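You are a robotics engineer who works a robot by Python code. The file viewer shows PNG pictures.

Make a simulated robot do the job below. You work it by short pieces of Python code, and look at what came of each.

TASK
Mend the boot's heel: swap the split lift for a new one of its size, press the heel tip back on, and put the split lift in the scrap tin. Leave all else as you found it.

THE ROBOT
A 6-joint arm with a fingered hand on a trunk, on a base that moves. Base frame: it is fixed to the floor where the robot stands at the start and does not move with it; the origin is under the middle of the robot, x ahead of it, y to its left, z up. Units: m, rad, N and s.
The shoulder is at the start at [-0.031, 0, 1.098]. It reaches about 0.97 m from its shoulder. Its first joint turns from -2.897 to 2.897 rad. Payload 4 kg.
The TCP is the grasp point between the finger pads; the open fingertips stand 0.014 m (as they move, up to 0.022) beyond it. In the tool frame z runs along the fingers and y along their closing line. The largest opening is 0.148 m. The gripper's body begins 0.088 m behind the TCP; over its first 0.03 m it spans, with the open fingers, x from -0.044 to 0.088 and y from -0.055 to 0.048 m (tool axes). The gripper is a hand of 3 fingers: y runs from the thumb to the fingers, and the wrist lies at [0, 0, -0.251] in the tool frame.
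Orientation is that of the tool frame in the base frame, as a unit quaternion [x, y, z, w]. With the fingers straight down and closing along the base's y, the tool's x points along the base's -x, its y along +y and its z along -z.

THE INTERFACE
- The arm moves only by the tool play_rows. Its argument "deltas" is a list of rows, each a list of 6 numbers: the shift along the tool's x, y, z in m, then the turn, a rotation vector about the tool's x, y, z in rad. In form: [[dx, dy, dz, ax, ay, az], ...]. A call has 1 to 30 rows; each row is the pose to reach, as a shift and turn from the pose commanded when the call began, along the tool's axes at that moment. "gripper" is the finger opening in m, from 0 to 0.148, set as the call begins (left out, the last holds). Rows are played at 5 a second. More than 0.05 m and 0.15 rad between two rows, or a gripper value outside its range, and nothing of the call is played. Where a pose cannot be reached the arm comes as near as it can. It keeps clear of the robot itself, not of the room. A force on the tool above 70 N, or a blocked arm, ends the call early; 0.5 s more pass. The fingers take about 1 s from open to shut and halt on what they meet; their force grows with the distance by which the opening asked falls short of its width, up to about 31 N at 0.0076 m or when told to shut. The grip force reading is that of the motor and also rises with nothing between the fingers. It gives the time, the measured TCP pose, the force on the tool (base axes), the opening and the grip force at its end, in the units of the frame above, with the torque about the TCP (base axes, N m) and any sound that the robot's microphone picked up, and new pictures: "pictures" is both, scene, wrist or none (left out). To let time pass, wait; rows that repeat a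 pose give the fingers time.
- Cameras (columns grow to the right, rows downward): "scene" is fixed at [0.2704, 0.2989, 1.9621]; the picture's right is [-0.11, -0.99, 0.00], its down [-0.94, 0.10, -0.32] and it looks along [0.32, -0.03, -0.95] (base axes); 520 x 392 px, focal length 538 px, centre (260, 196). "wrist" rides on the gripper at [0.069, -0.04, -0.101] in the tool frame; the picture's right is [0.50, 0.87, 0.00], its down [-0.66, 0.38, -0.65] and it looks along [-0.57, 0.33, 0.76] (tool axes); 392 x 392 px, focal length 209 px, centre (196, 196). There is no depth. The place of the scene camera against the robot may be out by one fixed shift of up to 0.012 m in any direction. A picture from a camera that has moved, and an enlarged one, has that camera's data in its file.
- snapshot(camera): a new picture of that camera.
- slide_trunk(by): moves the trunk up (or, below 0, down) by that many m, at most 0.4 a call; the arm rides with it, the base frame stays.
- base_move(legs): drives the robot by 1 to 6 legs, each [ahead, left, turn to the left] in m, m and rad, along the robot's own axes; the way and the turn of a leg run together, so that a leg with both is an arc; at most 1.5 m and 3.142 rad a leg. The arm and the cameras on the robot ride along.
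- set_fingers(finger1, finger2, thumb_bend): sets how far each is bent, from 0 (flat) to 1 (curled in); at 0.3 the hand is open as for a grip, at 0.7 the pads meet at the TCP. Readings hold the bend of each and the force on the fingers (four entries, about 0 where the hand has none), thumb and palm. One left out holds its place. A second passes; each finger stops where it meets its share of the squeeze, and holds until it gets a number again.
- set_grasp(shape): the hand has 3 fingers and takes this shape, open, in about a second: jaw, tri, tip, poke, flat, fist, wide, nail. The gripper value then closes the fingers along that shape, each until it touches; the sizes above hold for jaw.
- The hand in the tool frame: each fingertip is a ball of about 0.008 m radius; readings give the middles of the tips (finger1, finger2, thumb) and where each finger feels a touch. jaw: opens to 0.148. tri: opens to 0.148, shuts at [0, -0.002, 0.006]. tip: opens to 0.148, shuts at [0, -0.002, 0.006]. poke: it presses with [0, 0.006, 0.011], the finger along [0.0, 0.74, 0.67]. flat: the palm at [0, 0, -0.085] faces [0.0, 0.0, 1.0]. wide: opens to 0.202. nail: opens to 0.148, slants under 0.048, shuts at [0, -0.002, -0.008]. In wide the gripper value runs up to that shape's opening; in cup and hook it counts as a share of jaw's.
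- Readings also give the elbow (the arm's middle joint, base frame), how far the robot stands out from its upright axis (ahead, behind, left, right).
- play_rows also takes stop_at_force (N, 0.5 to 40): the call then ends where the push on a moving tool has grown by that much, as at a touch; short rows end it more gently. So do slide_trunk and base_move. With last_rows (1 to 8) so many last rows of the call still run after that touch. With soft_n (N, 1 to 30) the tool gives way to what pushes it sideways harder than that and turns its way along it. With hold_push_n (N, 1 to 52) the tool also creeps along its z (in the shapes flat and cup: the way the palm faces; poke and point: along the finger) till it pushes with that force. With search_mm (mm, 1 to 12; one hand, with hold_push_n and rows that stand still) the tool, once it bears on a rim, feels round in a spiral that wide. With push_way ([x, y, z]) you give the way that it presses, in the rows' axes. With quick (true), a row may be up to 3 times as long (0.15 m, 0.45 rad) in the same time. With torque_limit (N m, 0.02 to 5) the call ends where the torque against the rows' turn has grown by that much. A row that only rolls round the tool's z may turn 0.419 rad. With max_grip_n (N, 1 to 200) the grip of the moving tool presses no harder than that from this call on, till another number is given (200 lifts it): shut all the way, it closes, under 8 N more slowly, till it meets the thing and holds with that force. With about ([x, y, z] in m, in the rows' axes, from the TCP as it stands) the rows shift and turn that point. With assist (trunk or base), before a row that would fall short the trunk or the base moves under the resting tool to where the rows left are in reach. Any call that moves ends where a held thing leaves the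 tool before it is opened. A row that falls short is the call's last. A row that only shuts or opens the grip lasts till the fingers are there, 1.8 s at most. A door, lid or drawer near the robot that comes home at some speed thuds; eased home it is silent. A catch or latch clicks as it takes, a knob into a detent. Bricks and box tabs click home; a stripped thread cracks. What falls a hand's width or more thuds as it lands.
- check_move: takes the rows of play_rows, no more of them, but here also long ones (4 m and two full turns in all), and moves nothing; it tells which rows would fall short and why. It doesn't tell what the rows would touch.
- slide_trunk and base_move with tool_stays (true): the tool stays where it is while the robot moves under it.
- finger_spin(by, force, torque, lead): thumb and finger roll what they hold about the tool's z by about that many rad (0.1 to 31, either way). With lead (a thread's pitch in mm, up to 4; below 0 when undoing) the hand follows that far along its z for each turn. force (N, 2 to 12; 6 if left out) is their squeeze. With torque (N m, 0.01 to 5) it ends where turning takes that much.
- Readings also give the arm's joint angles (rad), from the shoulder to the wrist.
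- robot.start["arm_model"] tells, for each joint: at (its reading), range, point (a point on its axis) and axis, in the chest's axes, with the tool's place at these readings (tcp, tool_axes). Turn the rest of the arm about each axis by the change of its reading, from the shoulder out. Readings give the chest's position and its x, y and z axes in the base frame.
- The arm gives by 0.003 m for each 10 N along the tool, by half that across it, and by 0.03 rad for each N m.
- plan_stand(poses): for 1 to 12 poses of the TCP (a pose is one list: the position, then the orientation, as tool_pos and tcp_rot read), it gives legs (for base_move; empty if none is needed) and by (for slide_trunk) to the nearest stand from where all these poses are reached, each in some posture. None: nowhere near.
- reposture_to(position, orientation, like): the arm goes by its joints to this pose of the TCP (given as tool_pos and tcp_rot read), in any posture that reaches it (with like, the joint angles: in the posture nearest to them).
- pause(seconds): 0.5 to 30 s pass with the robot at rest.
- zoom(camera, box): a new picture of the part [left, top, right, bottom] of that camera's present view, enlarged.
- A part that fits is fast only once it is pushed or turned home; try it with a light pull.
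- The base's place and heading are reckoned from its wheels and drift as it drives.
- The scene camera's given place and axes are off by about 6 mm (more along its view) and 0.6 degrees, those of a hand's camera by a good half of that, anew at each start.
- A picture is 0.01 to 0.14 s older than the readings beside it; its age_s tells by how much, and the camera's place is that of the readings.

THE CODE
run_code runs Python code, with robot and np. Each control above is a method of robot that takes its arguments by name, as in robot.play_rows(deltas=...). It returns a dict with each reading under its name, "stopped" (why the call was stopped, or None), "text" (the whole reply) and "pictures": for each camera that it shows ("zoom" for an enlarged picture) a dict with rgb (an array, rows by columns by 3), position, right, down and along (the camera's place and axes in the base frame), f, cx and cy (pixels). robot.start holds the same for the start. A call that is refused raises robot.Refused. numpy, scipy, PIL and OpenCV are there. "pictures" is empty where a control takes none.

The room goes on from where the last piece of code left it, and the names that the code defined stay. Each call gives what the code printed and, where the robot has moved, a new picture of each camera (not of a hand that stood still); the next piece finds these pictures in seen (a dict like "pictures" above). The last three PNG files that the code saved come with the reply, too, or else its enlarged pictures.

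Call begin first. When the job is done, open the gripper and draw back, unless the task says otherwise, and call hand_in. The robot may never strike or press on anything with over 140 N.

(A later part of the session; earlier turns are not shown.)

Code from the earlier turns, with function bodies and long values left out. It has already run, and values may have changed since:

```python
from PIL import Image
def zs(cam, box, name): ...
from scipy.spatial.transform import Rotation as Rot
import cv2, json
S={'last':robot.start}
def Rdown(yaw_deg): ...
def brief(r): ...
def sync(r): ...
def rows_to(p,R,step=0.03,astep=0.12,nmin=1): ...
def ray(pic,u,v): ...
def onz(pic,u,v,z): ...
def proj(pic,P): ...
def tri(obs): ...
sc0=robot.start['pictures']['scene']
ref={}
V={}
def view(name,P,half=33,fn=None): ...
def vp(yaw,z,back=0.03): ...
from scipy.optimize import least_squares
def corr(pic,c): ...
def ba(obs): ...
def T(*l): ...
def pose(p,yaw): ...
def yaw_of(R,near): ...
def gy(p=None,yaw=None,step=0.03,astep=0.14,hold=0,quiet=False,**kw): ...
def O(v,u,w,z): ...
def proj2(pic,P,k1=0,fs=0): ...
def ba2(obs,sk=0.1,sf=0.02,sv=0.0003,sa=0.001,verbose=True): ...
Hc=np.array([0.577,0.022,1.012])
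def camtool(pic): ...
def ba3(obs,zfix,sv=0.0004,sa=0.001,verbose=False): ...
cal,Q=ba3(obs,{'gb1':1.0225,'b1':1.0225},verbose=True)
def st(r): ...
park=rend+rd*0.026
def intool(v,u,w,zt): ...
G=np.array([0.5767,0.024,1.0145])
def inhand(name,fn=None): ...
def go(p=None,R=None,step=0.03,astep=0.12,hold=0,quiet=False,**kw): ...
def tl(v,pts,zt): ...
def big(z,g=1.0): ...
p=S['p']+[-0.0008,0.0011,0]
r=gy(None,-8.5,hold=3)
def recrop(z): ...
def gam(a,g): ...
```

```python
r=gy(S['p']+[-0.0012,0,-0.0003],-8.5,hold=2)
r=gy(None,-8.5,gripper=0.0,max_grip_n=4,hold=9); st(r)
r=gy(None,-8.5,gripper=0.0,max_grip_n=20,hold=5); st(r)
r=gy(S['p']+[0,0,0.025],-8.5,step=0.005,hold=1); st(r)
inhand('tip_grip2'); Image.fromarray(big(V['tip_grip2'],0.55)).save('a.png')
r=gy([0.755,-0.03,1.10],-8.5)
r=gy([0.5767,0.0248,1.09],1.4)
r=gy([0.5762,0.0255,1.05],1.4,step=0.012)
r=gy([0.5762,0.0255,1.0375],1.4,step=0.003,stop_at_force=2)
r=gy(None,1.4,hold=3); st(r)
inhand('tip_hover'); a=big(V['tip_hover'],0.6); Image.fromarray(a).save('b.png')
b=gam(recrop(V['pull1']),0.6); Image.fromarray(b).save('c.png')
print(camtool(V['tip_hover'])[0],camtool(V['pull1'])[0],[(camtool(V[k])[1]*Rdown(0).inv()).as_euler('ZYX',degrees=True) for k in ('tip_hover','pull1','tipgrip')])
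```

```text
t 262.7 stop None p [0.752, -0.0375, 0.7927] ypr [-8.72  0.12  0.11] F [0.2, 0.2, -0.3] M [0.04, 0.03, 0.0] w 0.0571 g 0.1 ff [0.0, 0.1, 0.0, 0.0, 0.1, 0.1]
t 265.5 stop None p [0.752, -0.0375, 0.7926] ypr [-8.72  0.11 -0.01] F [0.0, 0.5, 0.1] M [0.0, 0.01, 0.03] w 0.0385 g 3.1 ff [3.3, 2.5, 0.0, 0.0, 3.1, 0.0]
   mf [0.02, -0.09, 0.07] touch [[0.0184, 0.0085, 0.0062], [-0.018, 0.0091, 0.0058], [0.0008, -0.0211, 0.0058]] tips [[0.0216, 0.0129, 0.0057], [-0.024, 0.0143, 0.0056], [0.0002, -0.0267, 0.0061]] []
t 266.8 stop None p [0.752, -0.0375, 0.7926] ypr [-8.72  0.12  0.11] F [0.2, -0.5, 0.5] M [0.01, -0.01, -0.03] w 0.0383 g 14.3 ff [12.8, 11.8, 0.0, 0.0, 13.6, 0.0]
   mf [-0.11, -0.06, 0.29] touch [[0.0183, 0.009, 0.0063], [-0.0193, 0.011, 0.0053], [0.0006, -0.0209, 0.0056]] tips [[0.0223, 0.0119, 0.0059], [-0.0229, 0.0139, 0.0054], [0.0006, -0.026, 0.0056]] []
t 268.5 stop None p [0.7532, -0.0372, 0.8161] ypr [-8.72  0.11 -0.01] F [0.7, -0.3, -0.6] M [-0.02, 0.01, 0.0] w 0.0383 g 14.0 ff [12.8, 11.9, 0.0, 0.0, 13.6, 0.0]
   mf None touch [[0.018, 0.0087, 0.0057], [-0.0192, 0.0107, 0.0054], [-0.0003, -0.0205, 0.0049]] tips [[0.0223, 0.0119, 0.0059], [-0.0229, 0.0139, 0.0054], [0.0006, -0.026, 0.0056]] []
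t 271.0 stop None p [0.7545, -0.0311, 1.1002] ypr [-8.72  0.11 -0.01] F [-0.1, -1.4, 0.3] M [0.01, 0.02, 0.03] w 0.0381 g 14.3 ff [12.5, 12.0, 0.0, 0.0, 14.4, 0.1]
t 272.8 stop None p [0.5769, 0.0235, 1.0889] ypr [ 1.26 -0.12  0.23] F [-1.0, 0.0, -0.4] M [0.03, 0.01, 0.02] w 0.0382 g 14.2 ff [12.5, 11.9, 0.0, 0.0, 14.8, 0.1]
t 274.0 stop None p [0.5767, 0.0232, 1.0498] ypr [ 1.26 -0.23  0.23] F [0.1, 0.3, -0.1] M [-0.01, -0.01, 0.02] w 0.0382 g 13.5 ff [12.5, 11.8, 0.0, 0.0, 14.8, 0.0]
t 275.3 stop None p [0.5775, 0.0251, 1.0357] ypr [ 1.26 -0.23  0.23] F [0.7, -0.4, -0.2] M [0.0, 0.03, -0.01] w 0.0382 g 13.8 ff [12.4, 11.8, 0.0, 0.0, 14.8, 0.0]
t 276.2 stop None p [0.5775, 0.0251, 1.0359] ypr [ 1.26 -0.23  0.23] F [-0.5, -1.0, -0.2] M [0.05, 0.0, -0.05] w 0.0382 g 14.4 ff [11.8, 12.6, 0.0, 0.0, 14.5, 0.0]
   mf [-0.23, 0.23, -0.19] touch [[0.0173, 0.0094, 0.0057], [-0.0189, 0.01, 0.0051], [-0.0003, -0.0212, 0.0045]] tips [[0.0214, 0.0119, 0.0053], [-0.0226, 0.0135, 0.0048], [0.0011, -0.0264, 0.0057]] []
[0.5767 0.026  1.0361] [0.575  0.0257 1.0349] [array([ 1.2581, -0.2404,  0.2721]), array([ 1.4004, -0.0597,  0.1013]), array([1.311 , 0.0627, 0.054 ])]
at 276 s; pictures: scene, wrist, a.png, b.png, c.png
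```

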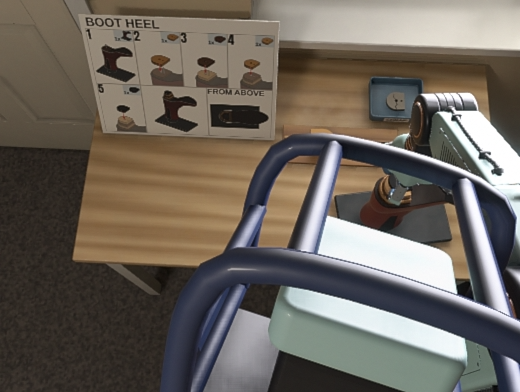

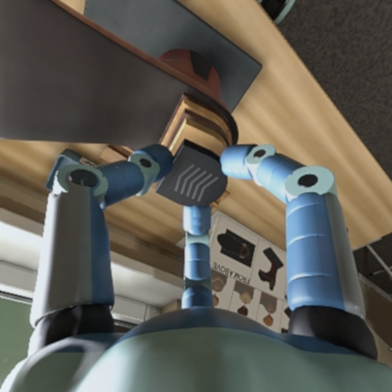

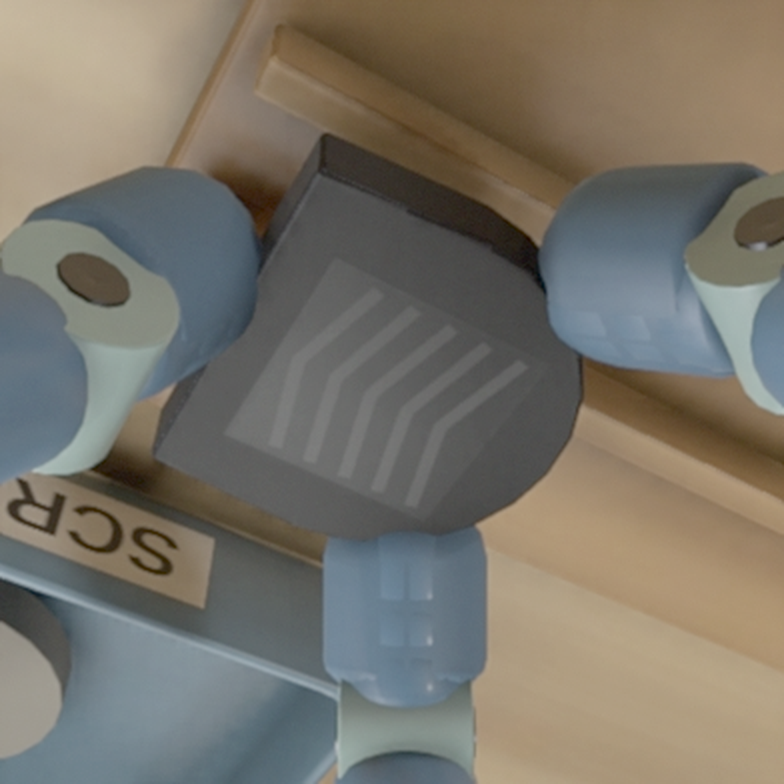

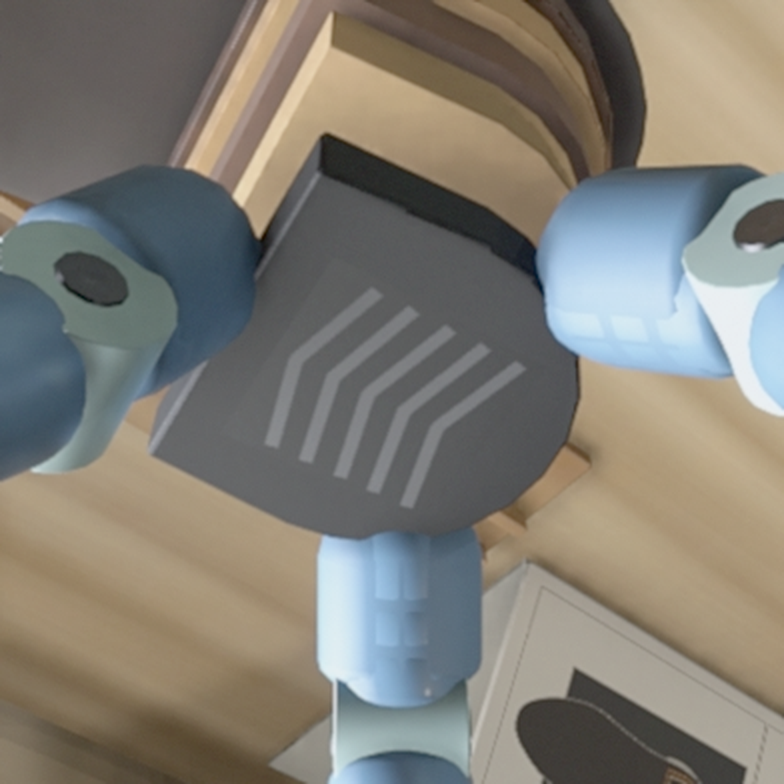

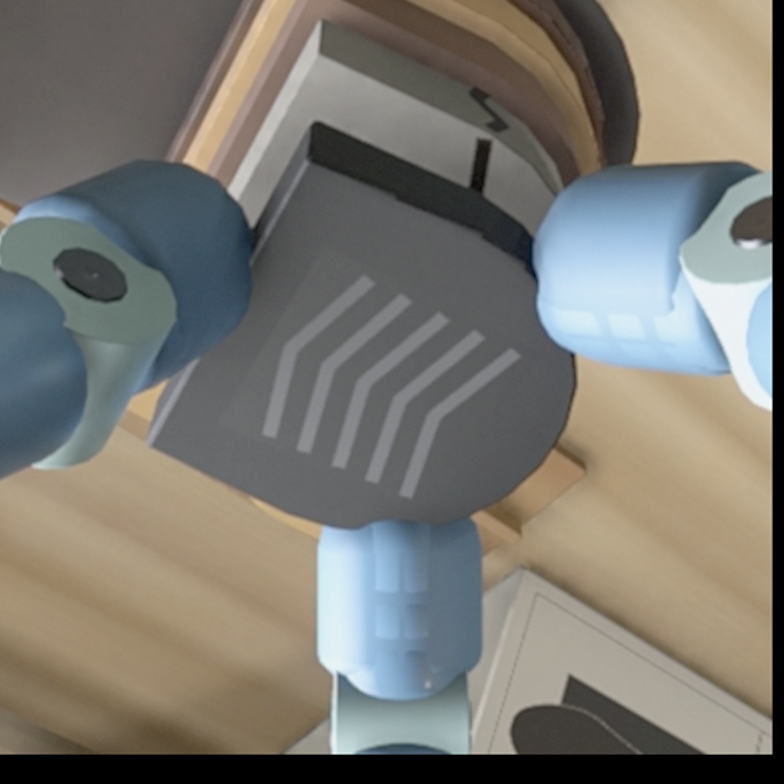

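```python
from scipy.ndimage import map_coordinates, gaussian_filter
def gray(z,s=1.0):
    g=np.log(z['rgb'].astype(float).mean(2)+12); return gaussian_filter(g,s)-gaussian_filter(g,8)
def tool_cam(z):
    q=corr(z,cal); p,R=camtool(z); Ri=R.inv()
    return dict(position=Ri.apply(q['position']-p),right=Ri.apply(q['right']),down=Ri.apply(q['down']),along=Ri.apply(q['along']),f=z['f'],cx=z['cx'],cy=z['cy'])
def samp(g,uv): return map_coordinates(g,[uv[:,1]-0.5,uv[:,0]-0.5],order=1,mode='nearest')
def reg(zref,znew,pts,fix_dz=None,rot=True):
    # pts: tool-frame points as seen in zref; returns shift and z-turn of them in the tool frame in znew
    c0,c1=tool_cam(zref),tool_cam(znew); cen=pts.mean(0); x=np.zeros(4)
    for s in (3,1.5,0.8):
        g0,g1=gray(zref,s),gray(znew,s); a=samp(g0,proj(c0,pts)); a=(a-a.mean())/a.std()
        def res(x):
            d=x[:3].copy()
            if fix_dz is not None: d[2]=fix_dz*1000
            P=Rot.from_rotvec([0,0,np.radians(x[3])*rot]).apply(pts-cen)+cen+d/1000
            b=samp(g1,proj(c1,P)); return (b-b.mean())/b.std()-a
        o=least_squares(res,x+1e-3,diff_step=None,x_scale=1.0,jac='3-point'); x=o.x
    return x.round(2), round(float(np.sqrt(np.mean(o.fun**2))),2)
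gx,gy_=np.meshgrid(np.arange(-0.014,0.0141,0.0003),np.arange(-0.015,0.0121,0.0003))
tpts=np.c_[gx.ravel(),gy_.ravel(),np.full(gx.size,0.003)]
print('tip in hand',reg(V['pull1'],V['tip_hover'],tpts))
for dz in (-0.001,0,0.001): print(dz,reg(V['pull1'],V['tip_hover'],tpts,dz))
# heel: pixels of the lower lifts and sole in pull1
m=np.zeros((784,784),np.uint8)
cv2.fillPoly(m,[np.array([(250,5),(318,5),(290,45),(225,170),(190,160)])],1); cv2.fillPoly(m,[np.array([(400,5),(610,5),(670,100),(660,185),(605,185),(575,130),(500,70)])],1)
vv,uu=np.nonzero(m[::4,::4]); hp=np.array([intool('pull1',u*4,v*4,0.040) for u,v in zip(uu,vv)])
Image.fromarray((big(V['pull1'])*(0.5+0.5*m[...,None])).astype(np.uint8)).save('a.png')
print('heel',reg(V['pull1'],V['tip_hover'],hp,rot=False))
for dz in (0,0.001,0.002): print(dz,reg(V['pull1'],V['tip_hover'],hp,dz,rot=False))
print('tip in hand: seated vs pull1',reg(V['pull1'],V['tipgrip'],tpts,0.0),'heel seated vs pull1',reg(V['pull1'],V['tipgrip'],hp-[0,0,0],None,rot=False))
```

```text
tip in hand (array([-0.8 ,  0.98, -0.46,  1.23]), 0.12)
-0.001 (array([-0.44,  0.78,  0.13,  1.24]), 0.14)
0 (array([-1.11,  1.15,  2.61,  1.24]), 0.13)
0.001 (array([-1.78,  1.52,  0.51,  1.26]), 0.19)
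heel (array([0.91, 0.48, 0.46, 0.  ]), 0.52)
0 (array([0.99, 0.41, 0.  , 0.  ]), 0.52)
0.001 (array([0.84, 0.56, 0.  , 0.  ]), 0.52)
0.002 (array([0.69, 0.74, 0.  , 0.  ]), 0.55)
tip in hand: seated vs pull1 (array([-0.35,  0.87,  0.  ,  0.24]), 0.09) heel seated vs pull1 (array([-0.24,  0.28, -8.84,  0.  ]), 0.44)
at 276 s; pictures: a.png
```

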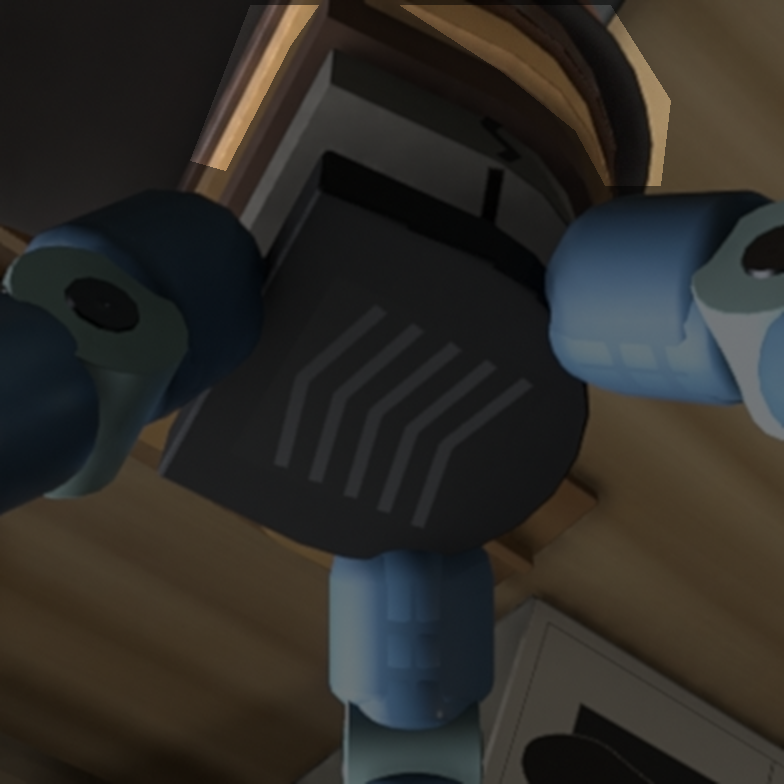

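```python
YW=2.4
r=gy(S['p']+S['R'].apply([0.0016,0.0001,0]),YW,hold=3)
inhand('tip_hover2')
hp0=hp+np.array([-0.00024,0.00028,-0.00884])
def rel(name):
    t,e1=reg(V['pull1'],V[name],tpts); h,e2=reg(V['pull1'],V[name],hp,rot=True)
    # shift of the post itself (tool origin column), allowing for the turn about the patch's middle
    cen=hp.mean(0); post=np.array([0,-0.002,cen[2]]); dh=(Rot.from_rotvec([0,0,np.radians(h[3])]).apply(post-cen)+cen-post)*1000+h[:3]
    print(name,'tip',t,e1,'heel',h,e2,'stem minus post (tool mm)',((t[:2]-[-0.35,0.87])-(dh[:2]-[-0.24,0.28])).round(2),'gap over seated',round(dh[2]+8.84-t[2],2))
rel('tip_hover2')
p=S['p'].copy()
r=gy([p[0],p[1],1.0265],YW,step=0.0007,stop_at_force=3); st(r); print(S['p'])
r=gy(None,YW,hold=3); st(r)
inhand('tip_down'); Image.fromarray(big(V['tip_down'],0.6)).save('a.png')
```

```text
t 277.1 stop None p [0.5764, 0.0239, 1.0366] ypr [ 2.18 -0.12  0.23] F [0.5, 0.6, -0.2] M [-0.01, 0.03, -0.03] w 0.0382 g 13.7 ff [11.8, 12.4, 0.0, 0.1, 14.7, 0.0]
tip_hover2 tip [-0.77  0.96 -0.47  1.14] 0.12 heel [-0.88  0.34  0.31  0.39] 0.41 stem minus post (tool mm) [0.24 0.2 ] gap over seated 9.62
t 279.8 stop stopped in row 11: the force on the tool changed by as much as was asked; the commanded pose now lies on the row's line, as far along as the tool got p [0.5755, 0.0241, 1.0317] ypr [ 2.18 -0.12  0.23] F [1.0, 0.4, -0.5] M [-0.03, 0.01, -0.01] w 0.0383 g 20.2 ff [17.0, 16.6, 0.0, 0.0, 20.5, 0.0]
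   mf None touch [[0.0172, 0.0077, 0.0064], [-0.0185, 0.0103, 0.0054], [0.0008, -0.0202, 0.005]] tips [[0.0214, 0.0119, 0.0053], [-0.0226, 0.0135, 0.0048], [0.0003, -0.0261, 0.0044]] []
[0.5746 0.0256 1.0317]
t 280.6 stop None p [0.5756, 0.0241, 1.032] ypr [ 2.18 -0.12  0.23] F [-0.2, 0.0, 1.2] M [0.01, -0.01, -0.02] w 0.0376 g 13.8 ff [12.4, 11.9, 0.0, 0.0, 15.5, 0.0]
   mf [-0.05, 0.02, 0.87] touch [[0.0172, 0.0089, 0.0051], [-0.0191, 0.0101, 0.0049], [0.0002, -0.0214, 0.0056]] tips [[0.0215, 0.0119, 0.0054], [-0.0226, 0.0135, 0.0048], [0.0003, -0.0261, 0.0044]] []
at 281 s; pictures: scene, wrist, a.png
```

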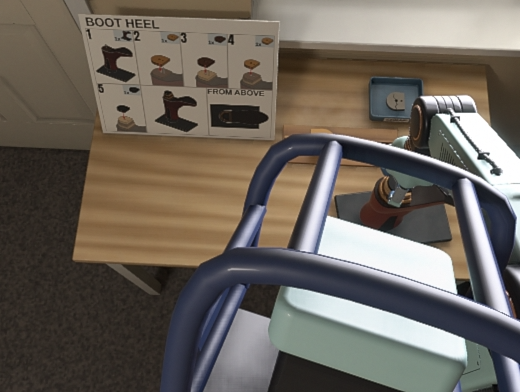

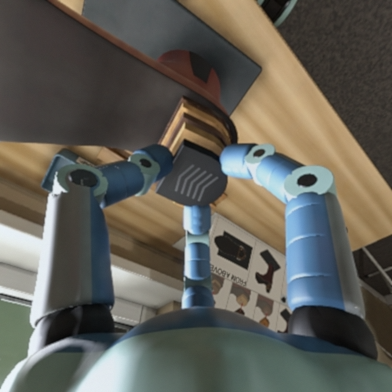

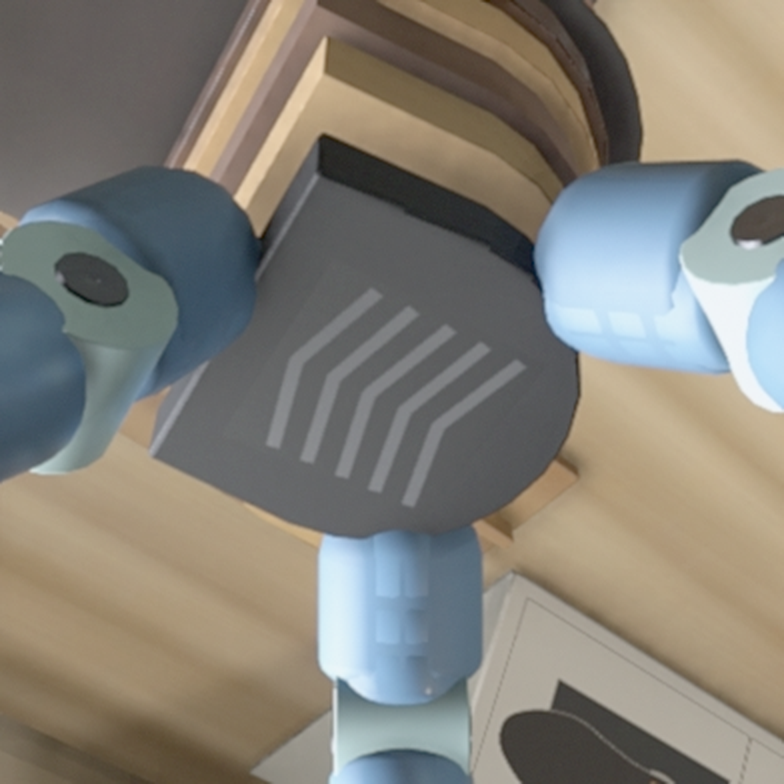

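```python
rel('tip_down')
for i in range(12):
    r=gy(S['p']+[0,0,-0.001],YW,hold=2,quiet=True)
    print(i,S['p'][2].round(4),r['tool_pos'],r.get('mean force'),r['moment'],r['gripper_width'],r['finger forces'],r['stopped'],[l for l in r['text'].split('\n') if 'heard' in l])
    if r['stopped'] or r['mean force'][2]>17 or 'heard' in r['text']: break
st(r)
inhand('tip_push'); Image.fromarray(big(V['tip_push'],0.6)).save('a.png'); rel('tip_push')
```

```text
tip_down tip [-1.07  1.22  0.07  0.78] 0.15 heel [-0.58  0.3  -3.07  0.1 ] 0.4 stem minus post (tool mm) [-0.38  0.37] gap over seated 5.7
0 1.0307 [0.5756, 0.0241, 1.0316] [0.37, 0.42, 2.12] [0.01, -0.01, 0.0] 0.038 [17.7, 17.5, 0.1, 0.0, 21.0, 0.1] None []
1 1.0297 [0.5751, 0.0254, 1.0305] [1.59, 0.32, 4.14] [-0.02, 0.03, 0.04] 0.038 [17.3, 17.9, 0.0, 0.0, 21.3, 0.0] None []
2 1.0287 [0.5752, 0.0254, 1.0301] [0.1, -0.05, 4.68] [-0.04, -0.02, -0.02] 0.038 [17.6, 18.1, 0.0, 0.1, 21.7, 0.1] None []
3 1.0277 [0.5749, 0.0254, 1.03] [2.33, -0.25, 5.4] [-0.01, -0.05, -0.02] 0.038 [17.0, 18.9, 0.0, 0.0, 21.8, 0.1] None []
4 1.0267 [0.5758, 0.0239, 1.0297] [0.85, -0.14, 6.73] [-0.03, -0.02, 0.0] 0.0382 [17.6, 18.6, 0.1, 0.0, 22.0, 0.0] None []
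5 1.0257 [0.5753, 0.024, 1.0287] [0.3, 0.11, 7.62] [0.0, -0.04, 0.03] 0.0382 [17.9, 18.7, 0.1, 0.0, 22.2, 0.1] None []
6 1.0247 [0.5755, 0.0239, 1.0285] [0.54, 0.43, 9.61] [0.01, -0.02, 0.01] 0.0382 [18.4, 18.5, 0.1, 0.0, 22.2, 0.0] None []
7 1.0237 [0.5755, 0.0239, 1.0282] [0.39, -0.13, 11.04] [-0.01, -0.02, 0.01] 0.0382 [18.6, 18.3, 0.1, 0.0, 22.4, 0.0] None []
8 1.0227 [0.5742, 0.0249, 1.0293] [0.57, -0.02, 12.6] [-0.02, -0.03, -0.02] 0.0382 [18.8, 18.5, 0.0, 0.1, 22.5, 0.1] None []
9 1.0217 [0.574, 0.025, 1.029] [1.99, -0.08, 13.33] [-0.06, -0.06, 0.02] 0.0383 [18.5, 19.2, 0.1, 0.1, 23.0, 0.0] None []
10 1.0207 [0.5745, 0.0237, 1.025] [0.2, -0.3, 12.31] [-0.01, 0.02, 0.0] 0.0383 [20.7, 19.1, 0.1, 0.0, 23.1, 0.1] None []
11 1.0197 [0.5746, 0.0237, 1.0248] [0.52, 0.14, 13.51] [-0.02, 0.03, -0.02] 0.0383 [21.9, 19.0, 0.0, 0.0, 23.2, 0.1] None []
   mf [0.52, 0.14, 13.51] touch [[0.018, 0.0089, 0.0055], [-0.0189, 0.01, 0.0051], [0.0004, -0.0204, 0.0052]] tips [[0.0203, 0.0127, 0.0047], [-0.0226, 0.0135, 0.0048], [0.0003, -0.0261, 0.0044]] []
tip_push tip [-1.05  1.11 -1.24  0.77] 0.15 heel [-0.65  0.36 -8.98  0.39] 0.5 stem minus post (tool mm) [-0.27  0.33] gap over seated 1.1
at 290 s; pictures: scene, wrist, a.png
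```

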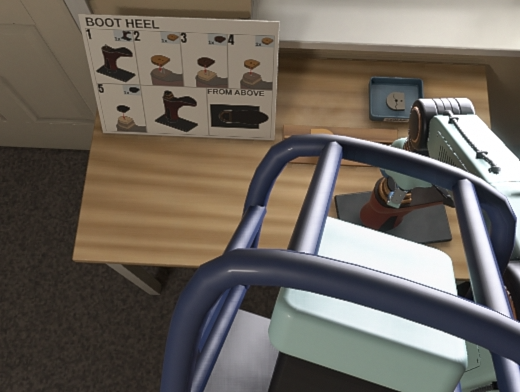

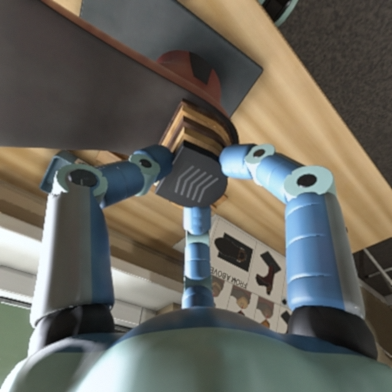

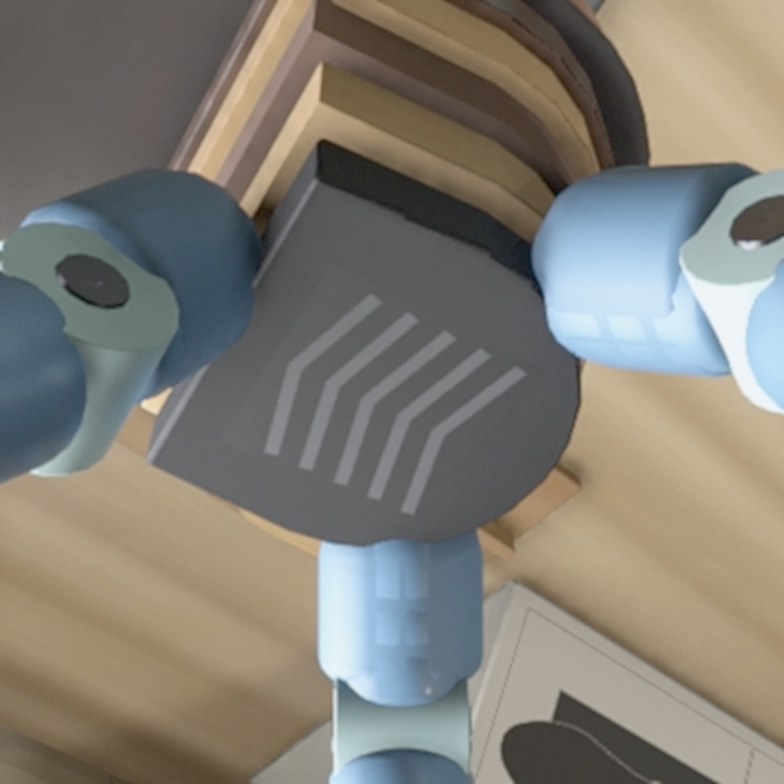

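```python
r=gy(S['p']+[0,0,0.0045],YW,step=0.0015,hold=2); st(r)
r=gy(None,YW,gripper=0.046,hold=4); st(r)
r=gy(None,YW,gripper=0.058,hold=3)
r=gy([0.5755,0.0245,1.05],YW,step=0.008,hold=2)
view('q1',Hc+[0,0,0.005],60,'a.png')
r=gy(None,YW,gripper=0.004,hold=8)
r=gy([0.5755,0.0240,1.034],YW,step=0.001,stop_at_force=2); st(r)
for i in range(16):
    r=gy(S['p']+[0,0,-0.001],YW,hold=1,quiet=True)
    print(i,S['p'][2].round(4),r['tool_pos'],r['contact_force'],r['moment'],r['gripper_width'],r['finger forces'],r['stopped'],[l for l in r['text'].split('\n') if 'heard' in l])
    if r['stopped'] or r['contact_force'][2]>28 or 'heard' in r['text']: break
st(r)
inhand('press1'); Image.fromarray(big(V['press1'],0.6)).save('b.png')
```

```text
t 290.6 stop None p [0.5746, 0.0238, 1.0253] ypr [ 2.18 -0.12  0.23] F [0.8, 1.0, 4.7] M [0.0, -0.03, 0.03] w 0.0379 g 19.8 ff [18.4, 18.6, 0.0, 0.1, 22.6, 0.0]
   mf [0.77, -0.42, 3.68] touch [[0.0164, 0.0089, 0.0057], [-0.019, 0.0101, 0.0047], [0.0, -0.0219, 0.0046]] tips [[0.0207, 0.0123, 0.0055], [-0.0226, 0.0135, 0.0048], [0.0003, -0.0261, 0.0044]] []
t 292.6 stop None p [0.5746, 0.0238, 1.0253] ypr [ 2.18 -0.12  0.23] F [0.4, 0.0, -0.3] M [0.04, 0.03, -0.01] w 0.0466 g 0.1 ff [0.1, 0.1, 0.0, 0.0, 0.0, 0.1]
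   mf [0.34, 0.26, 0.5] touch None tips [[0.0275, 0.0146, 0.0061], [-0.0266, 0.0157, 0.0054], [-0.0002, -0.0307, 0.0065]] []
t 293.8 stop None p [0.5746, 0.0238, 1.0253] ypr [ 2.18 -0.12  0.23] F [-0.3, 0.3, 0.7] M [0.0, 0.02, -0.01] w 0.058 g 0.1 ff [0.0, 0.0, 0.0, 0.0, 0.0, 0.1]
t 295.1 stop None p [0.5751, 0.0211, 1.0499] ypr [ 2.18 -0.12  0.23] F [0.4, -0.2, 0.0] M [-0.04, -0.01, 0.02] w 0.058 g 0.0 ff [0.1, 0.0, 0.1, 0.0, 0.0, 0.1]
t 299.7 stop None p [0.575, 0.021, 1.05] ypr [ 2.18 -0.12  0.23] F [0.1, -0.3, -0.7] M [-0.02, -0.02, 0.0] w 0.0033 g 0.0 ff [0.1, 0.0, 0.0, 0.1, 0.0, 0.0]
t 303.0 stop stopped in row 14: the force on the tool changed by as much as was asked; the commanded pose now lies on the row's line, as far along as the tool got p [0.5761, 0.0231, 1.0395] ypr [ 2.18 -0.12  0.23] F [0.4, -0.1, 0.4] M [0.0, 0.0, -0.01] w 0.0033 g 0.1 ff [0.0, 0.2, 0.0, 0.0, 0.2, 0.1]
   mf None touch None tips [[0.008, 0.005, 0.0057], [-0.0088, 0.0056, 0.006], [-0.0001, -0.0101, 0.0066]] []
0 1.0385 [0.5761, 0.0231, 1.0394] [0.7, 0.5, 2.6] [0.01, -0.02, -0.01] 0.0033 [0.4, 1.2, 0.0, 0.0, 1.1, 0.0] None []
1 1.0375 [0.5762, 0.0231, 1.0393] [0.2, -0.7, 6.0] [-0.03, -0.01, -0.02] 0.0033 [1.6, 1.9, 0.0, 0.0, 2.2, 0.0] None []
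2 1.0365 [0.5763, 0.0234, 1.0388] [-0.1, 1.2, 6.4] [0.04, -0.01, -0.01] 0.0044 [1.9, 4.2, 0.0, 0.0, 1.6, 0.1] None []
3 1.0355 [0.5764, 0.0236, 1.0385] [-0.7, 1.1, 10.6] [0.01, 0.01, -0.03] 0.0048 [2.4, 4.6, 0.0, 0.1, 3.7, 0.1] None []
4 1.0345 [0.5763, 0.0234, 1.0383] [-0.4, 3.6, 10.4] [0.09, 0.04, 0.03] 0.0048 [5.9, 3.1, 0.0, 0.0, 1.9, 0.0] None []
5 1.0335 [0.5753, 0.023, 1.0372] [0.4, 2.4, 10.4] [0.05, 0.0, 0.0] 0.0038 [4.2, 5.0, 0.1, 0.1, 0.7, 0.1] None ['heard: snap']
   mf None touch [[0.0074, 0.0047, 0.0152], [-0.0077, 0.0021, 0.015], [-0.0054, -0.0113, 0.0151]] tips [[0.0078, 0.0057, 0.0063], [-0.0076, 0.0048, 0.0053], [-0.0001, -0.0101, 0.0066]] ['heard: snap']
at 307 s; pictures: scene, wrist, a.png, b.png
```

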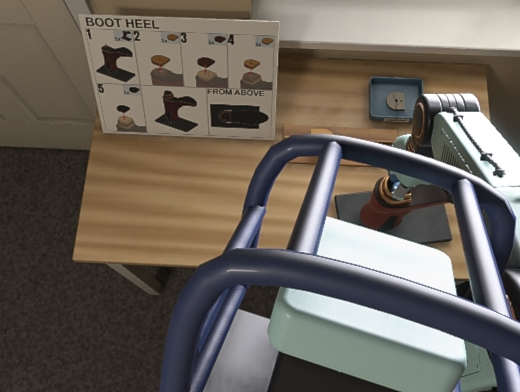

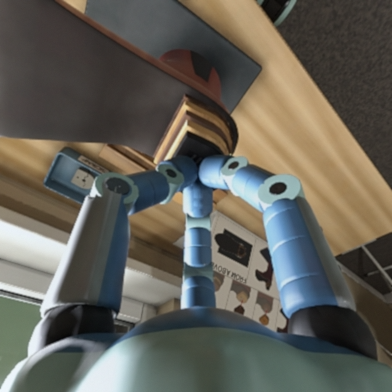

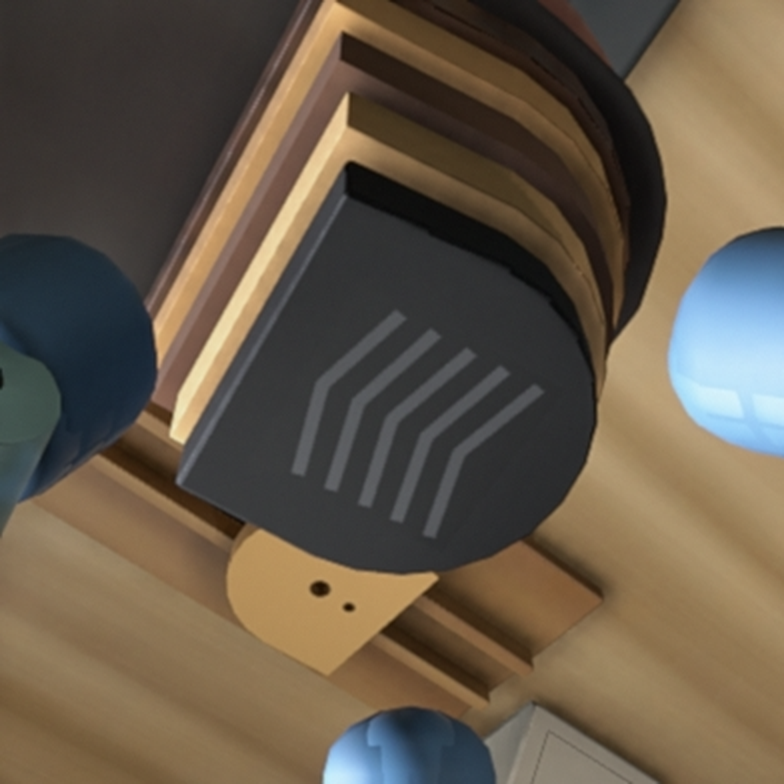

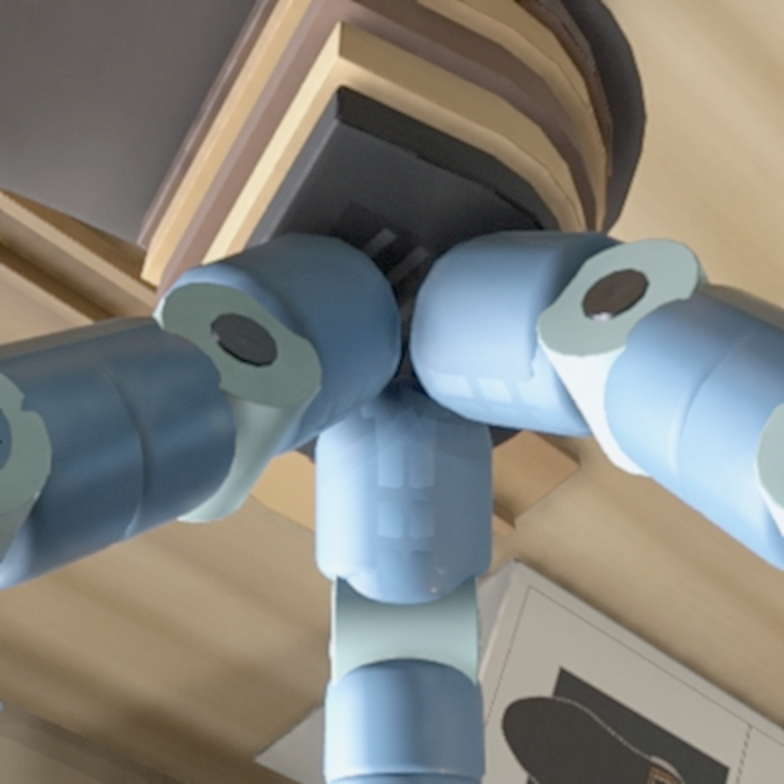

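```python
for i in range(6):
    r=gy(S['p']+[0,0,-0.001],YW,hold=2,quiet=True)
    print(i,S['p'][2].round(4),r['tool_pos'],r['mean force'],r['finger forces'],r['stopped'],[l for l in r['text'].split('\n') if 'heard' in l])
    if r['stopped'] or r['mean force'][2]>20: break
r=gy([0.5755,0.0240,1.06],YW,step=0.005); st(r)
r=gy([0.5765,0.0235,1.061],0,gripper=0.106,hold=7)
view('z1',np.array([0.577,0.022,1.012]),55,'a.png')
Image.fromarray(big(V['g3'])).save('b.png')
r=gy([0.577,0.0235,1.061],-110,hold=3); view('z2',np.array([0.577,0.022,1.012]),55,'c.png')
```

```text
0 1.0325 [0.5762, 0.0217, 1.0371] [-0.12, 0.11, 12.2] [3.8, 2.4, 0.0, 0.0, 6.1, 0.0] None []
1 1.0315 [0.5762, 0.0217, 1.037] [-0.2, 0.09, 14.01] [4.9, 1.8, 0.0, 0.0, 7.0, 0.0] None []
2 1.0305 [0.5762, 0.0217, 1.0368] [-1.29, 0.15, 16.38] [5.0, 2.7, 0.0, 0.0, 8.6, 0.0] None []
3 1.0295 [0.5762, 0.0217, 1.0371] [-0.74, 0.22, 19.99] [10.3, 4.4, 0.0, 0.0, 6.8, 0.1] None []
4 1.0285 [0.5764, 0.0215, 1.0368] [-1.38, 0.34, 21.84] [4.4, 6.5, 0.1, 0.1, 11.1, 0.0] None []
t 313.2 stop None p [0.5756, 0.0221, 1.0592] ypr [ 2.29 -0.23  0.11] F [-0.3, 0.1, 1.1] M [0.02, -0.03, -0.03] w 0.0038 g 0.1 ff [0.0, 0.1, 0.0, 0.1, 0.1, 0.0]
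   mf None touch None tips [[0.0085, 0.0051, 0.006], [-0.009, 0.0056, 0.0058], [-0.0001, -0.0101, 0.0066]] []
t 314.8 stop None p [0.5767, 0.0215, 1.0602] ypr [ 0.23 -0.34  0.11] F [0.8, -0.2, 0.5] M [0.02, -0.01, 0.0] w 0.1047 g 0.1 ff [0.0, 0.0, 0.0, 0.0, 0.0, 0.0]
t 318.3 stop None p [0.5779, 0.022, 1.0611] ypr [-109.79    0.      0.  ] F [0.0, 0.4, 0.3] M [0.01, -0.02, -0.01] w 0.1047 g 0.0 ff [0.1, 0.0, 0.0, 0.0, 0.0, 0.0]
at 318 s; pictures: scene, wrist, a.png, b.png, c.png
```

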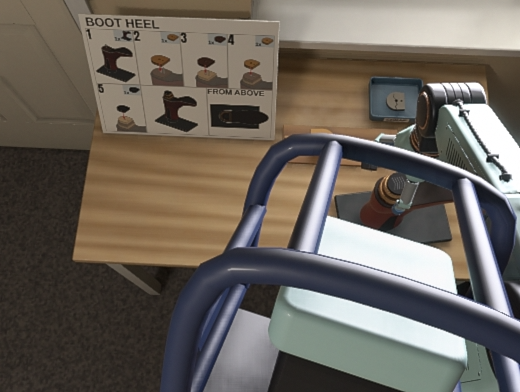

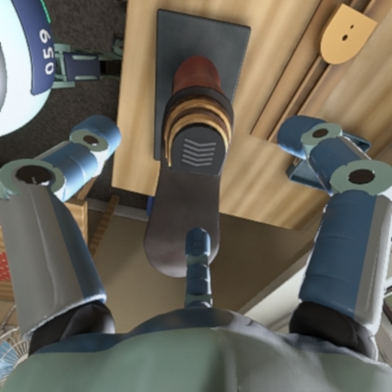

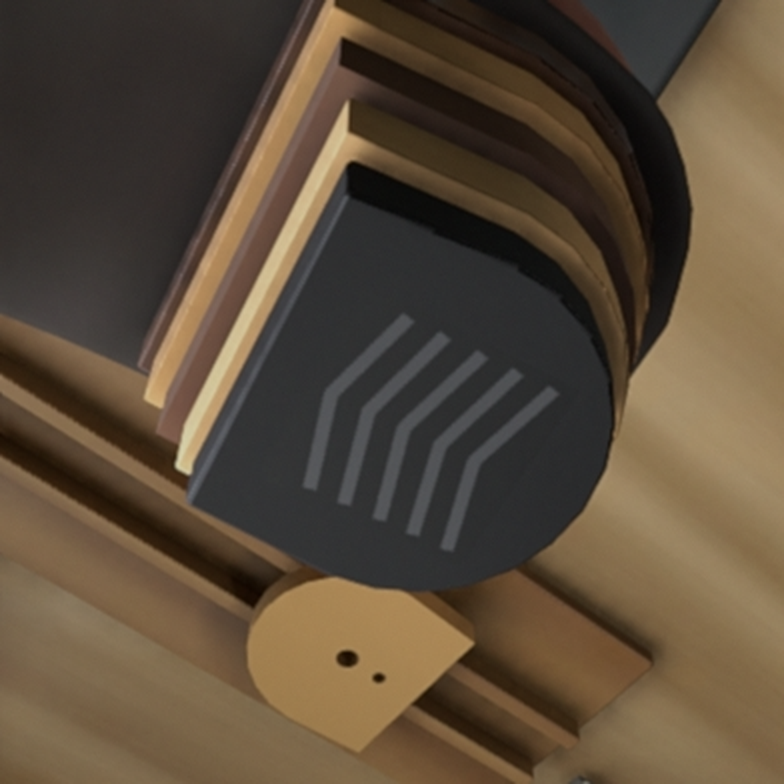

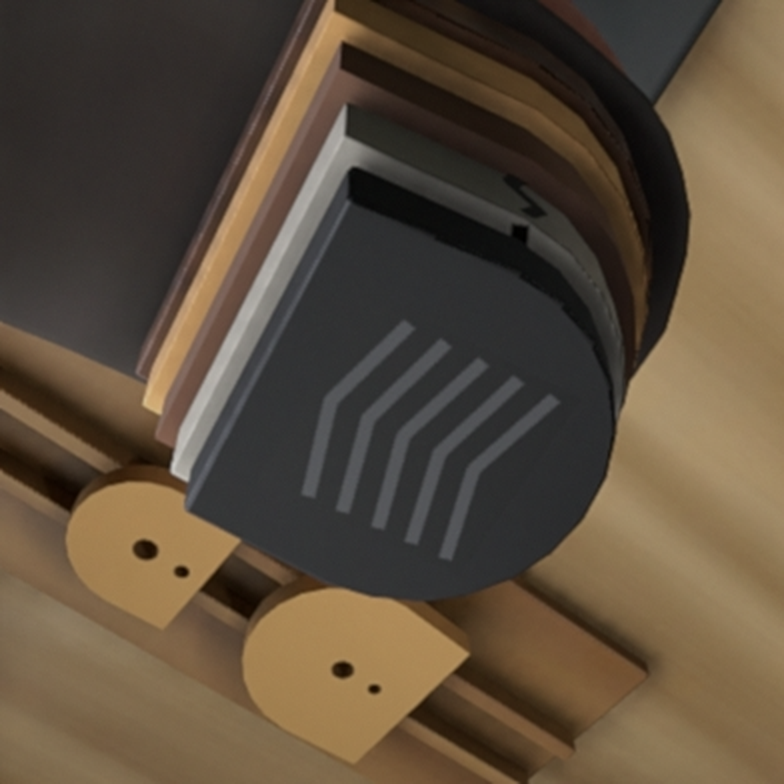

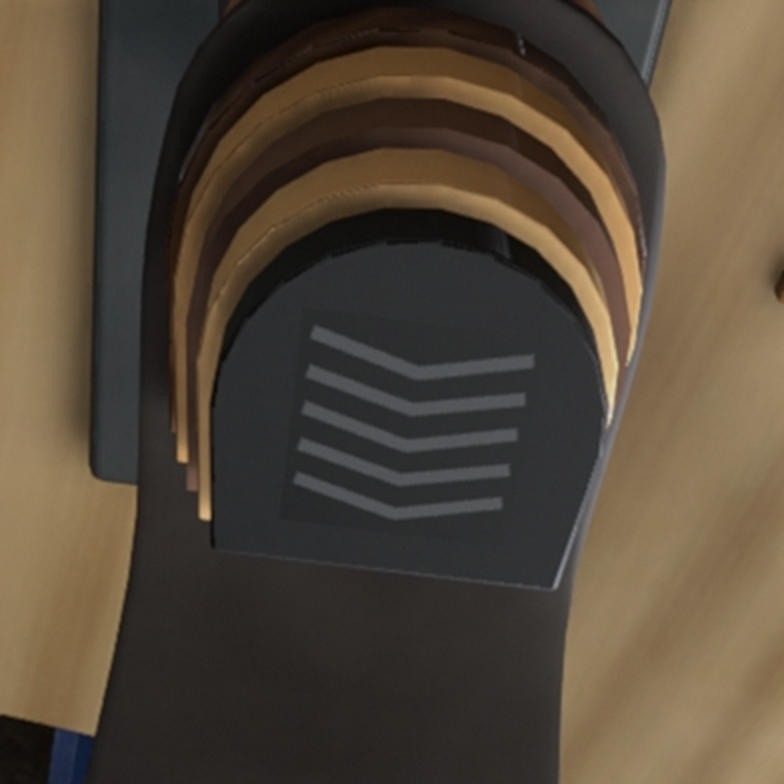

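```python
r=gy([0.5765,0.0255,1.055],1.4,gripper=0.058,hold=2)
r=gy([0.5765,0.0258,1.0268],1.4,step=0.003,stop_at_force=3)
r=gy(None,1.4,gripper=0.0,max_grip_n=8,hold=9); st(r)
inhand('test0')
for i in range(6):
    r=gy(S['p']+[0,0,0.0005],1.4,hold=2,quiet=True)
    print(i,S['p'][2].round(4),r['tool_pos'],r['mean force'],r['finger forces'],r['stopped'],[l for l in r['text'].split('\n') if 'heard' in l])
    if r['stopped'] or r['mean force'][2]<-2.5: break
inhand('test1')
r=gy([0.5765,0.0258,1.0268],1.4,hold=2); st(r)
r=gy(None,1.4,gripper=0.047,hold=4); r=gy(None,1.4,gripper=0.058,hold=3)
r=gy([0.5765,0.0258,1.05],1.4,step=0.008)
Image.fromarray(np.hstack([big(V['test0'],0.6),big(V['test1'],0.6)])).save('a.png')
```

```text
t 321.6 stop None p [0.5765, 0.0231, 1.0563] ypr [1.6  0.23 0.12] F [0.5, 0.8, -0.7] M [-0.04, -0.02, 0.0] w 0.0581 g 0.1 ff [0.1, 0.0, 0.0, 0.0, 0.0, 0.0]
t 324.0 stop None p [0.5754, 0.0242, 1.0267] ypr [1.38 0.23 0.12] F [0.3, 0.9, -0.4] M [0.02, -0.01, 0.02] w 0.0581 g 0.0 ff [0.0, 0.1, 0.1, 0.0, 0.0, 0.1]
t 326.8 stop None p [0.5759, 0.0242, 1.0267] ypr [1.38 0.11 0.12] F [0.8, -0.3, 1.0] M [-0.02, 0.01, -0.01] w 0.0372 g 7.8 ff [5.8, 6.7, 0.1, 0.1, 8.0, 0.0]
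   mf [0.02, -0.87, 0.26] touch [[0.0181, 0.0094, 0.0054], [-0.0191, 0.0112, 0.0059], [-0.0002, -0.0216, 0.0062]] tips [[0.0224, 0.0132, 0.0054], [-0.0242, 0.0146, 0.006], [0.0, -0.0263, 0.0057]] []
0 1.0273 [0.5759, 0.0243, 1.0267] [-0.21, -0.74, 0.53] [6.2, 6.8, 0.0, 0.0, 8.2, 0.0] None []
1 1.0278 [0.5759, 0.0246, 1.0271] [0.08, -2.35, -0.12] [5.5, 6.0, 0.0, 0.0, 8.7, 0.1] None []
2 1.0283 [0.5759, 0.0247, 1.0271] [-0.38, -2.77, 0.09] [5.5, 6.1, 0.1, 0.0, 8.6, 0.0] None []
3 1.0288 [0.5756, 0.024, 1.0277] [0.11, -0.15, -1.08] [5.4, 6.2, 0.0, 0.0, 7.7, 0.1] None []
4 1.0293 [0.5757, 0.024, 1.0279] [-0.58, 0.14, -3.25] [5.2, 5.9, 0.1, 0.0, 7.6, 0.0] None []
t 331.5 stop None p [0.5764, 0.0245, 1.0275] ypr [1.38 0.23 0.12] F [-0.2, -0.3, -0.3] M [0.01, 0.01, -0.06] w 0.036 g 7.9 ff [5.7, 6.5, 0.0, 0.1, 8.0, 0.1]
   mf [-0.61, 0.23, -0.06] touch [[0.0176, 0.0094, 0.006], [-0.0193, 0.0094, 0.0058], [-0.0006, -0.0207, 0.0056]] tips [[0.0226, 0.0125, 0.0051], [-0.0238, 0.0129, 0.0057], [0.0006, -0.0268, 0.0059]] []
t 333.3 stop None p [0.5764, 0.0245, 1.0277] ypr [1.38 0.23 0.12] F [-0.9, -0.4, 0.0] M [0.0, 0.02, 0.0] w 0.0448 g 0.1 ff [0.0, 0.0, 0.0, 0.1, 0.0, 0.0]
t 334.7 stop None p [0.5765, 0.0245, 1.0277] ypr [1.38 0.23 0.12] F [-0.5, -0.7, -0.9] M [-0.01, -0.01, 0.02] w 0.0561 g 0.0 ff [0.1, 0.0, 0.1, 0.0, 0.0, 0.0]
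t 336.4 stop None p [0.5769, 0.0239, 1.0499] ypr [1.38 0.23 0.12] F [1.1, -0.4, 0.8] M [-0.02, 0.0, 0.0] w 0.0561 g 0.0 ff [0.0, 0.0, 0.0, 0.1, 0.1, 0.0]
at 336 s; pictures: scene, wrist, a.png
```

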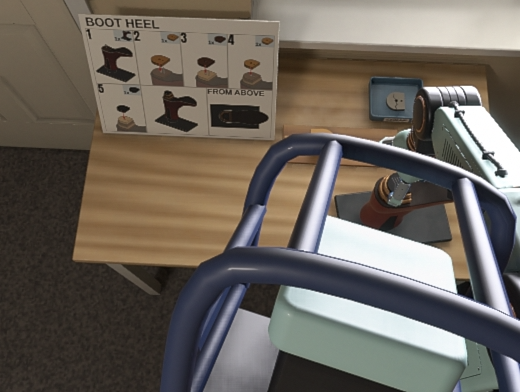

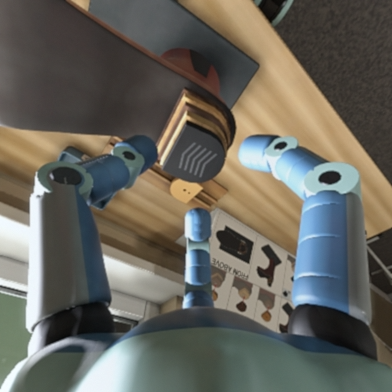

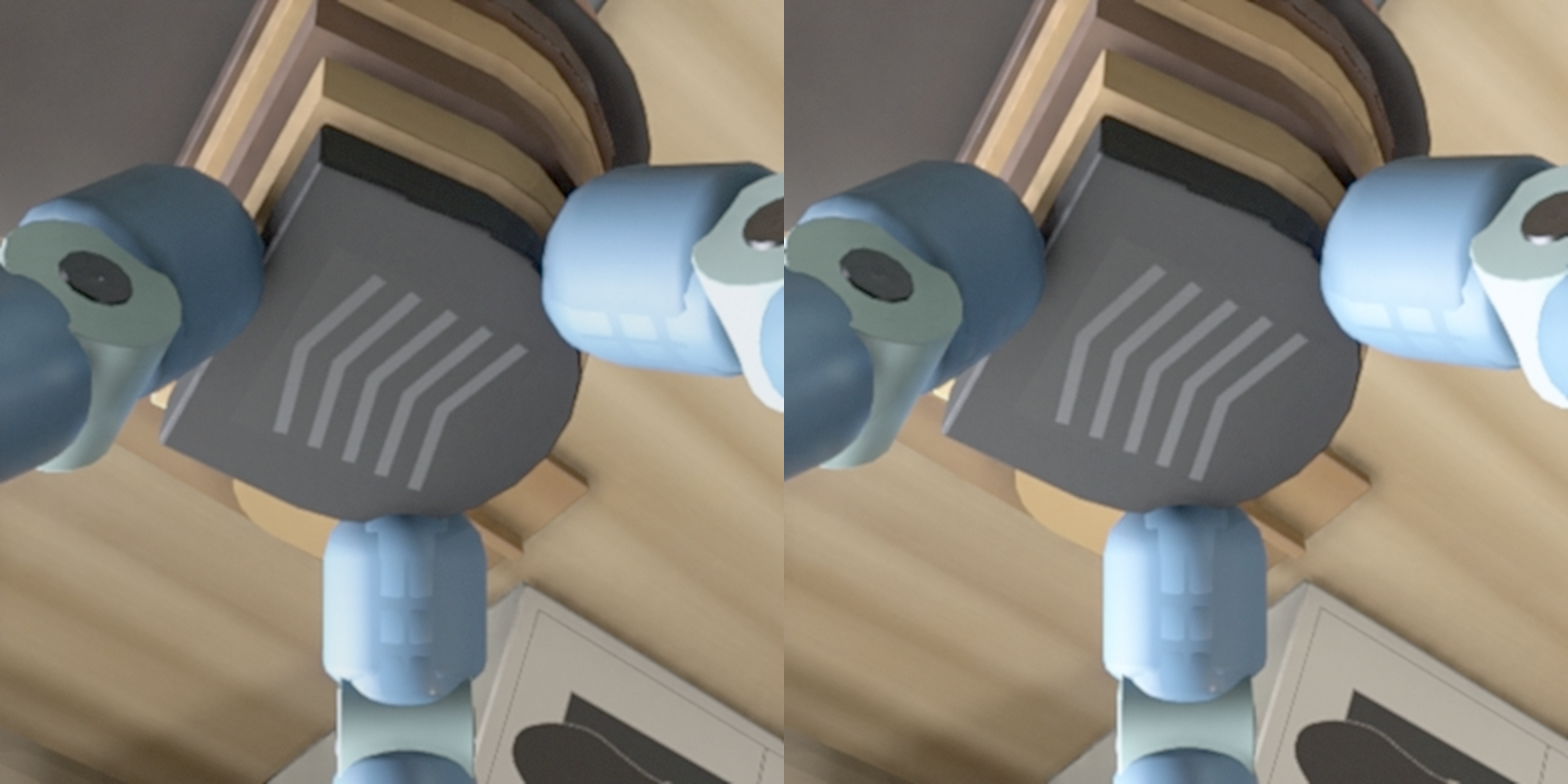

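```python
r=gy([0.5762,0.0245,1.05],1.4,gripper=0.006,hold=9)
r=gy([0.5762,0.0245,1.033],1.4,step=0.001,stop_at_force=2); st(r)
r=gy(S['p']+[0,0,-0.007],1.4,step=0.001,hold=2); st(r)
r=gy([0.5762,0.0245,1.07],1.4,step=0.006)
r=gy([0.57,0.03,1.19],0,gripper=0.148)
r=gy([0.58,0.22,1.21],0)
r=robot.base_move(legs=[[-0.29,-0.04,0.0]]); sync(r); brief(r); print(r['robot x, y, heading'])
n1=robot.zoom(camera='scene',box=[355,155,441,220])['pictures']['zoom']
Image.fromarray(np.hstack([ref['heel']['rgb'],n1['rgb']])).save('a.png')
n2=robot.zoom(camera='scene',box=[270,90,410,195])['pictures']['zoom']; n3=robot.zoom(camera='scene',box=[350,60,450,135])['pictures']['zoom']
Image.fromarray(np.vstack([np.hstack([ref['rackall']['rgb'],n2['rgb']]),np.hstack([ref['tin']['rgb'],n3['rgb']])])).save('b.png')
now=robot.snapshot(camera='scene')['pictures']['scene']['rgb']
Image.fromarray(np.clip(np.abs(now.astype(int)-sc0['rgb'].astype(int))*3,0,255).astype(np.uint8)).resize((1040,784)).save('c.png')
```

```text
t 338.5 stop None p [0.5777, 0.0224, 1.0502] ypr [1.38 0.23 0.12] F [0.3, 0.1, -0.8] M [0.02, 0.0, -0.03] w 0.0053 g 0.1 ff [0.1, 0.0, 0.0, 0.0, 0.0, 0.0]
t 342.2 stop stopped in row 16: the force on the tool changed by as much as was asked; the commanded pose now lies on the row's line, as far along as the tool got p [0.5772, 0.023, 1.0371] ypr [1.38 0.23 0.12] F [0.3, 0.0, -0.3] M [0.0, 0.0, 0.03] w 0.0054 g 0.1 ff [0.0, 0.2, 0.1, 0.0, 0.1, 0.0]
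   mf None touch None tips [[0.01, 0.0046, 0.0057], [-0.0095, 0.0056, 0.006], [0.0002, -0.011, 0.0054]] []
t 344.3 stop None p [0.5765, 0.0238, 1.035] ypr [1.49 0.   0.  ] F [-1.6, 0.0, 17.4] M [-0.06, 0.01, 0.01] w 0.0069 g 0.1 ff [6.0, 4.4, 0.0, 0.0, 7.4, 0.0]
   mf [-0.73, -0.43, 17.22] touch [[0.0083, 0.0045, 0.0153], [-0.0088, 0.0042, 0.0155], [-0.0005, -0.0123, 0.0152]] tips [[0.0104, 0.0066, 0.0059], [-0.0096, 0.0063, 0.0064], [0.0002, -0.011, 0.0054]] []
t 346.2 stop None p [0.5759, 0.0227, 1.0689] ypr [1.49 0.11 0.12] F [-1.0, 0.0, 0.2] M [0.03, -0.01, 0.04] w 0.0063 g 0.1 ff [0.0, 0.0, 0.0, 0.0, 0.0, 0.0]
t 347.8 stop None p [0.5694, 0.0293, 1.1913] ypr [-0.11 -0.11  0.  ] F [0.0, -0.2, 0.0] M [0.01, 0.01, 0.0] w 0.1468 g 0.0 ff [0.0, 0.1, 0.1, 0.0, 0.1, 0.0]
t 349.6 stop None p [0.5794, 0.2178, 1.2104] ypr [-0.11 -0.23 -0.23] F [0.7, -0.5, 0.5] M [0.04, 0.03, 0.01] w 0.1468 g 0.1 ff [0.1, 0.1, 0.0, 0.1, 0.0, 0.0]
t 351.9 stop None p [0.2937, 0.1772, 1.2121] ypr [ 0.11 -0.23 -0.  ] F [0.2, -0.6, -1.3] M [0.01, -0.01, 0.03] w 0.1468 g 0.1 ff [0.0, 0.0, 0.1, 0.0, 0.0, 0.0]
[0.0055, 0.0035, 0.003]
at 352 s; pictures: scene, wrist, a.png, b.png, c.png
```

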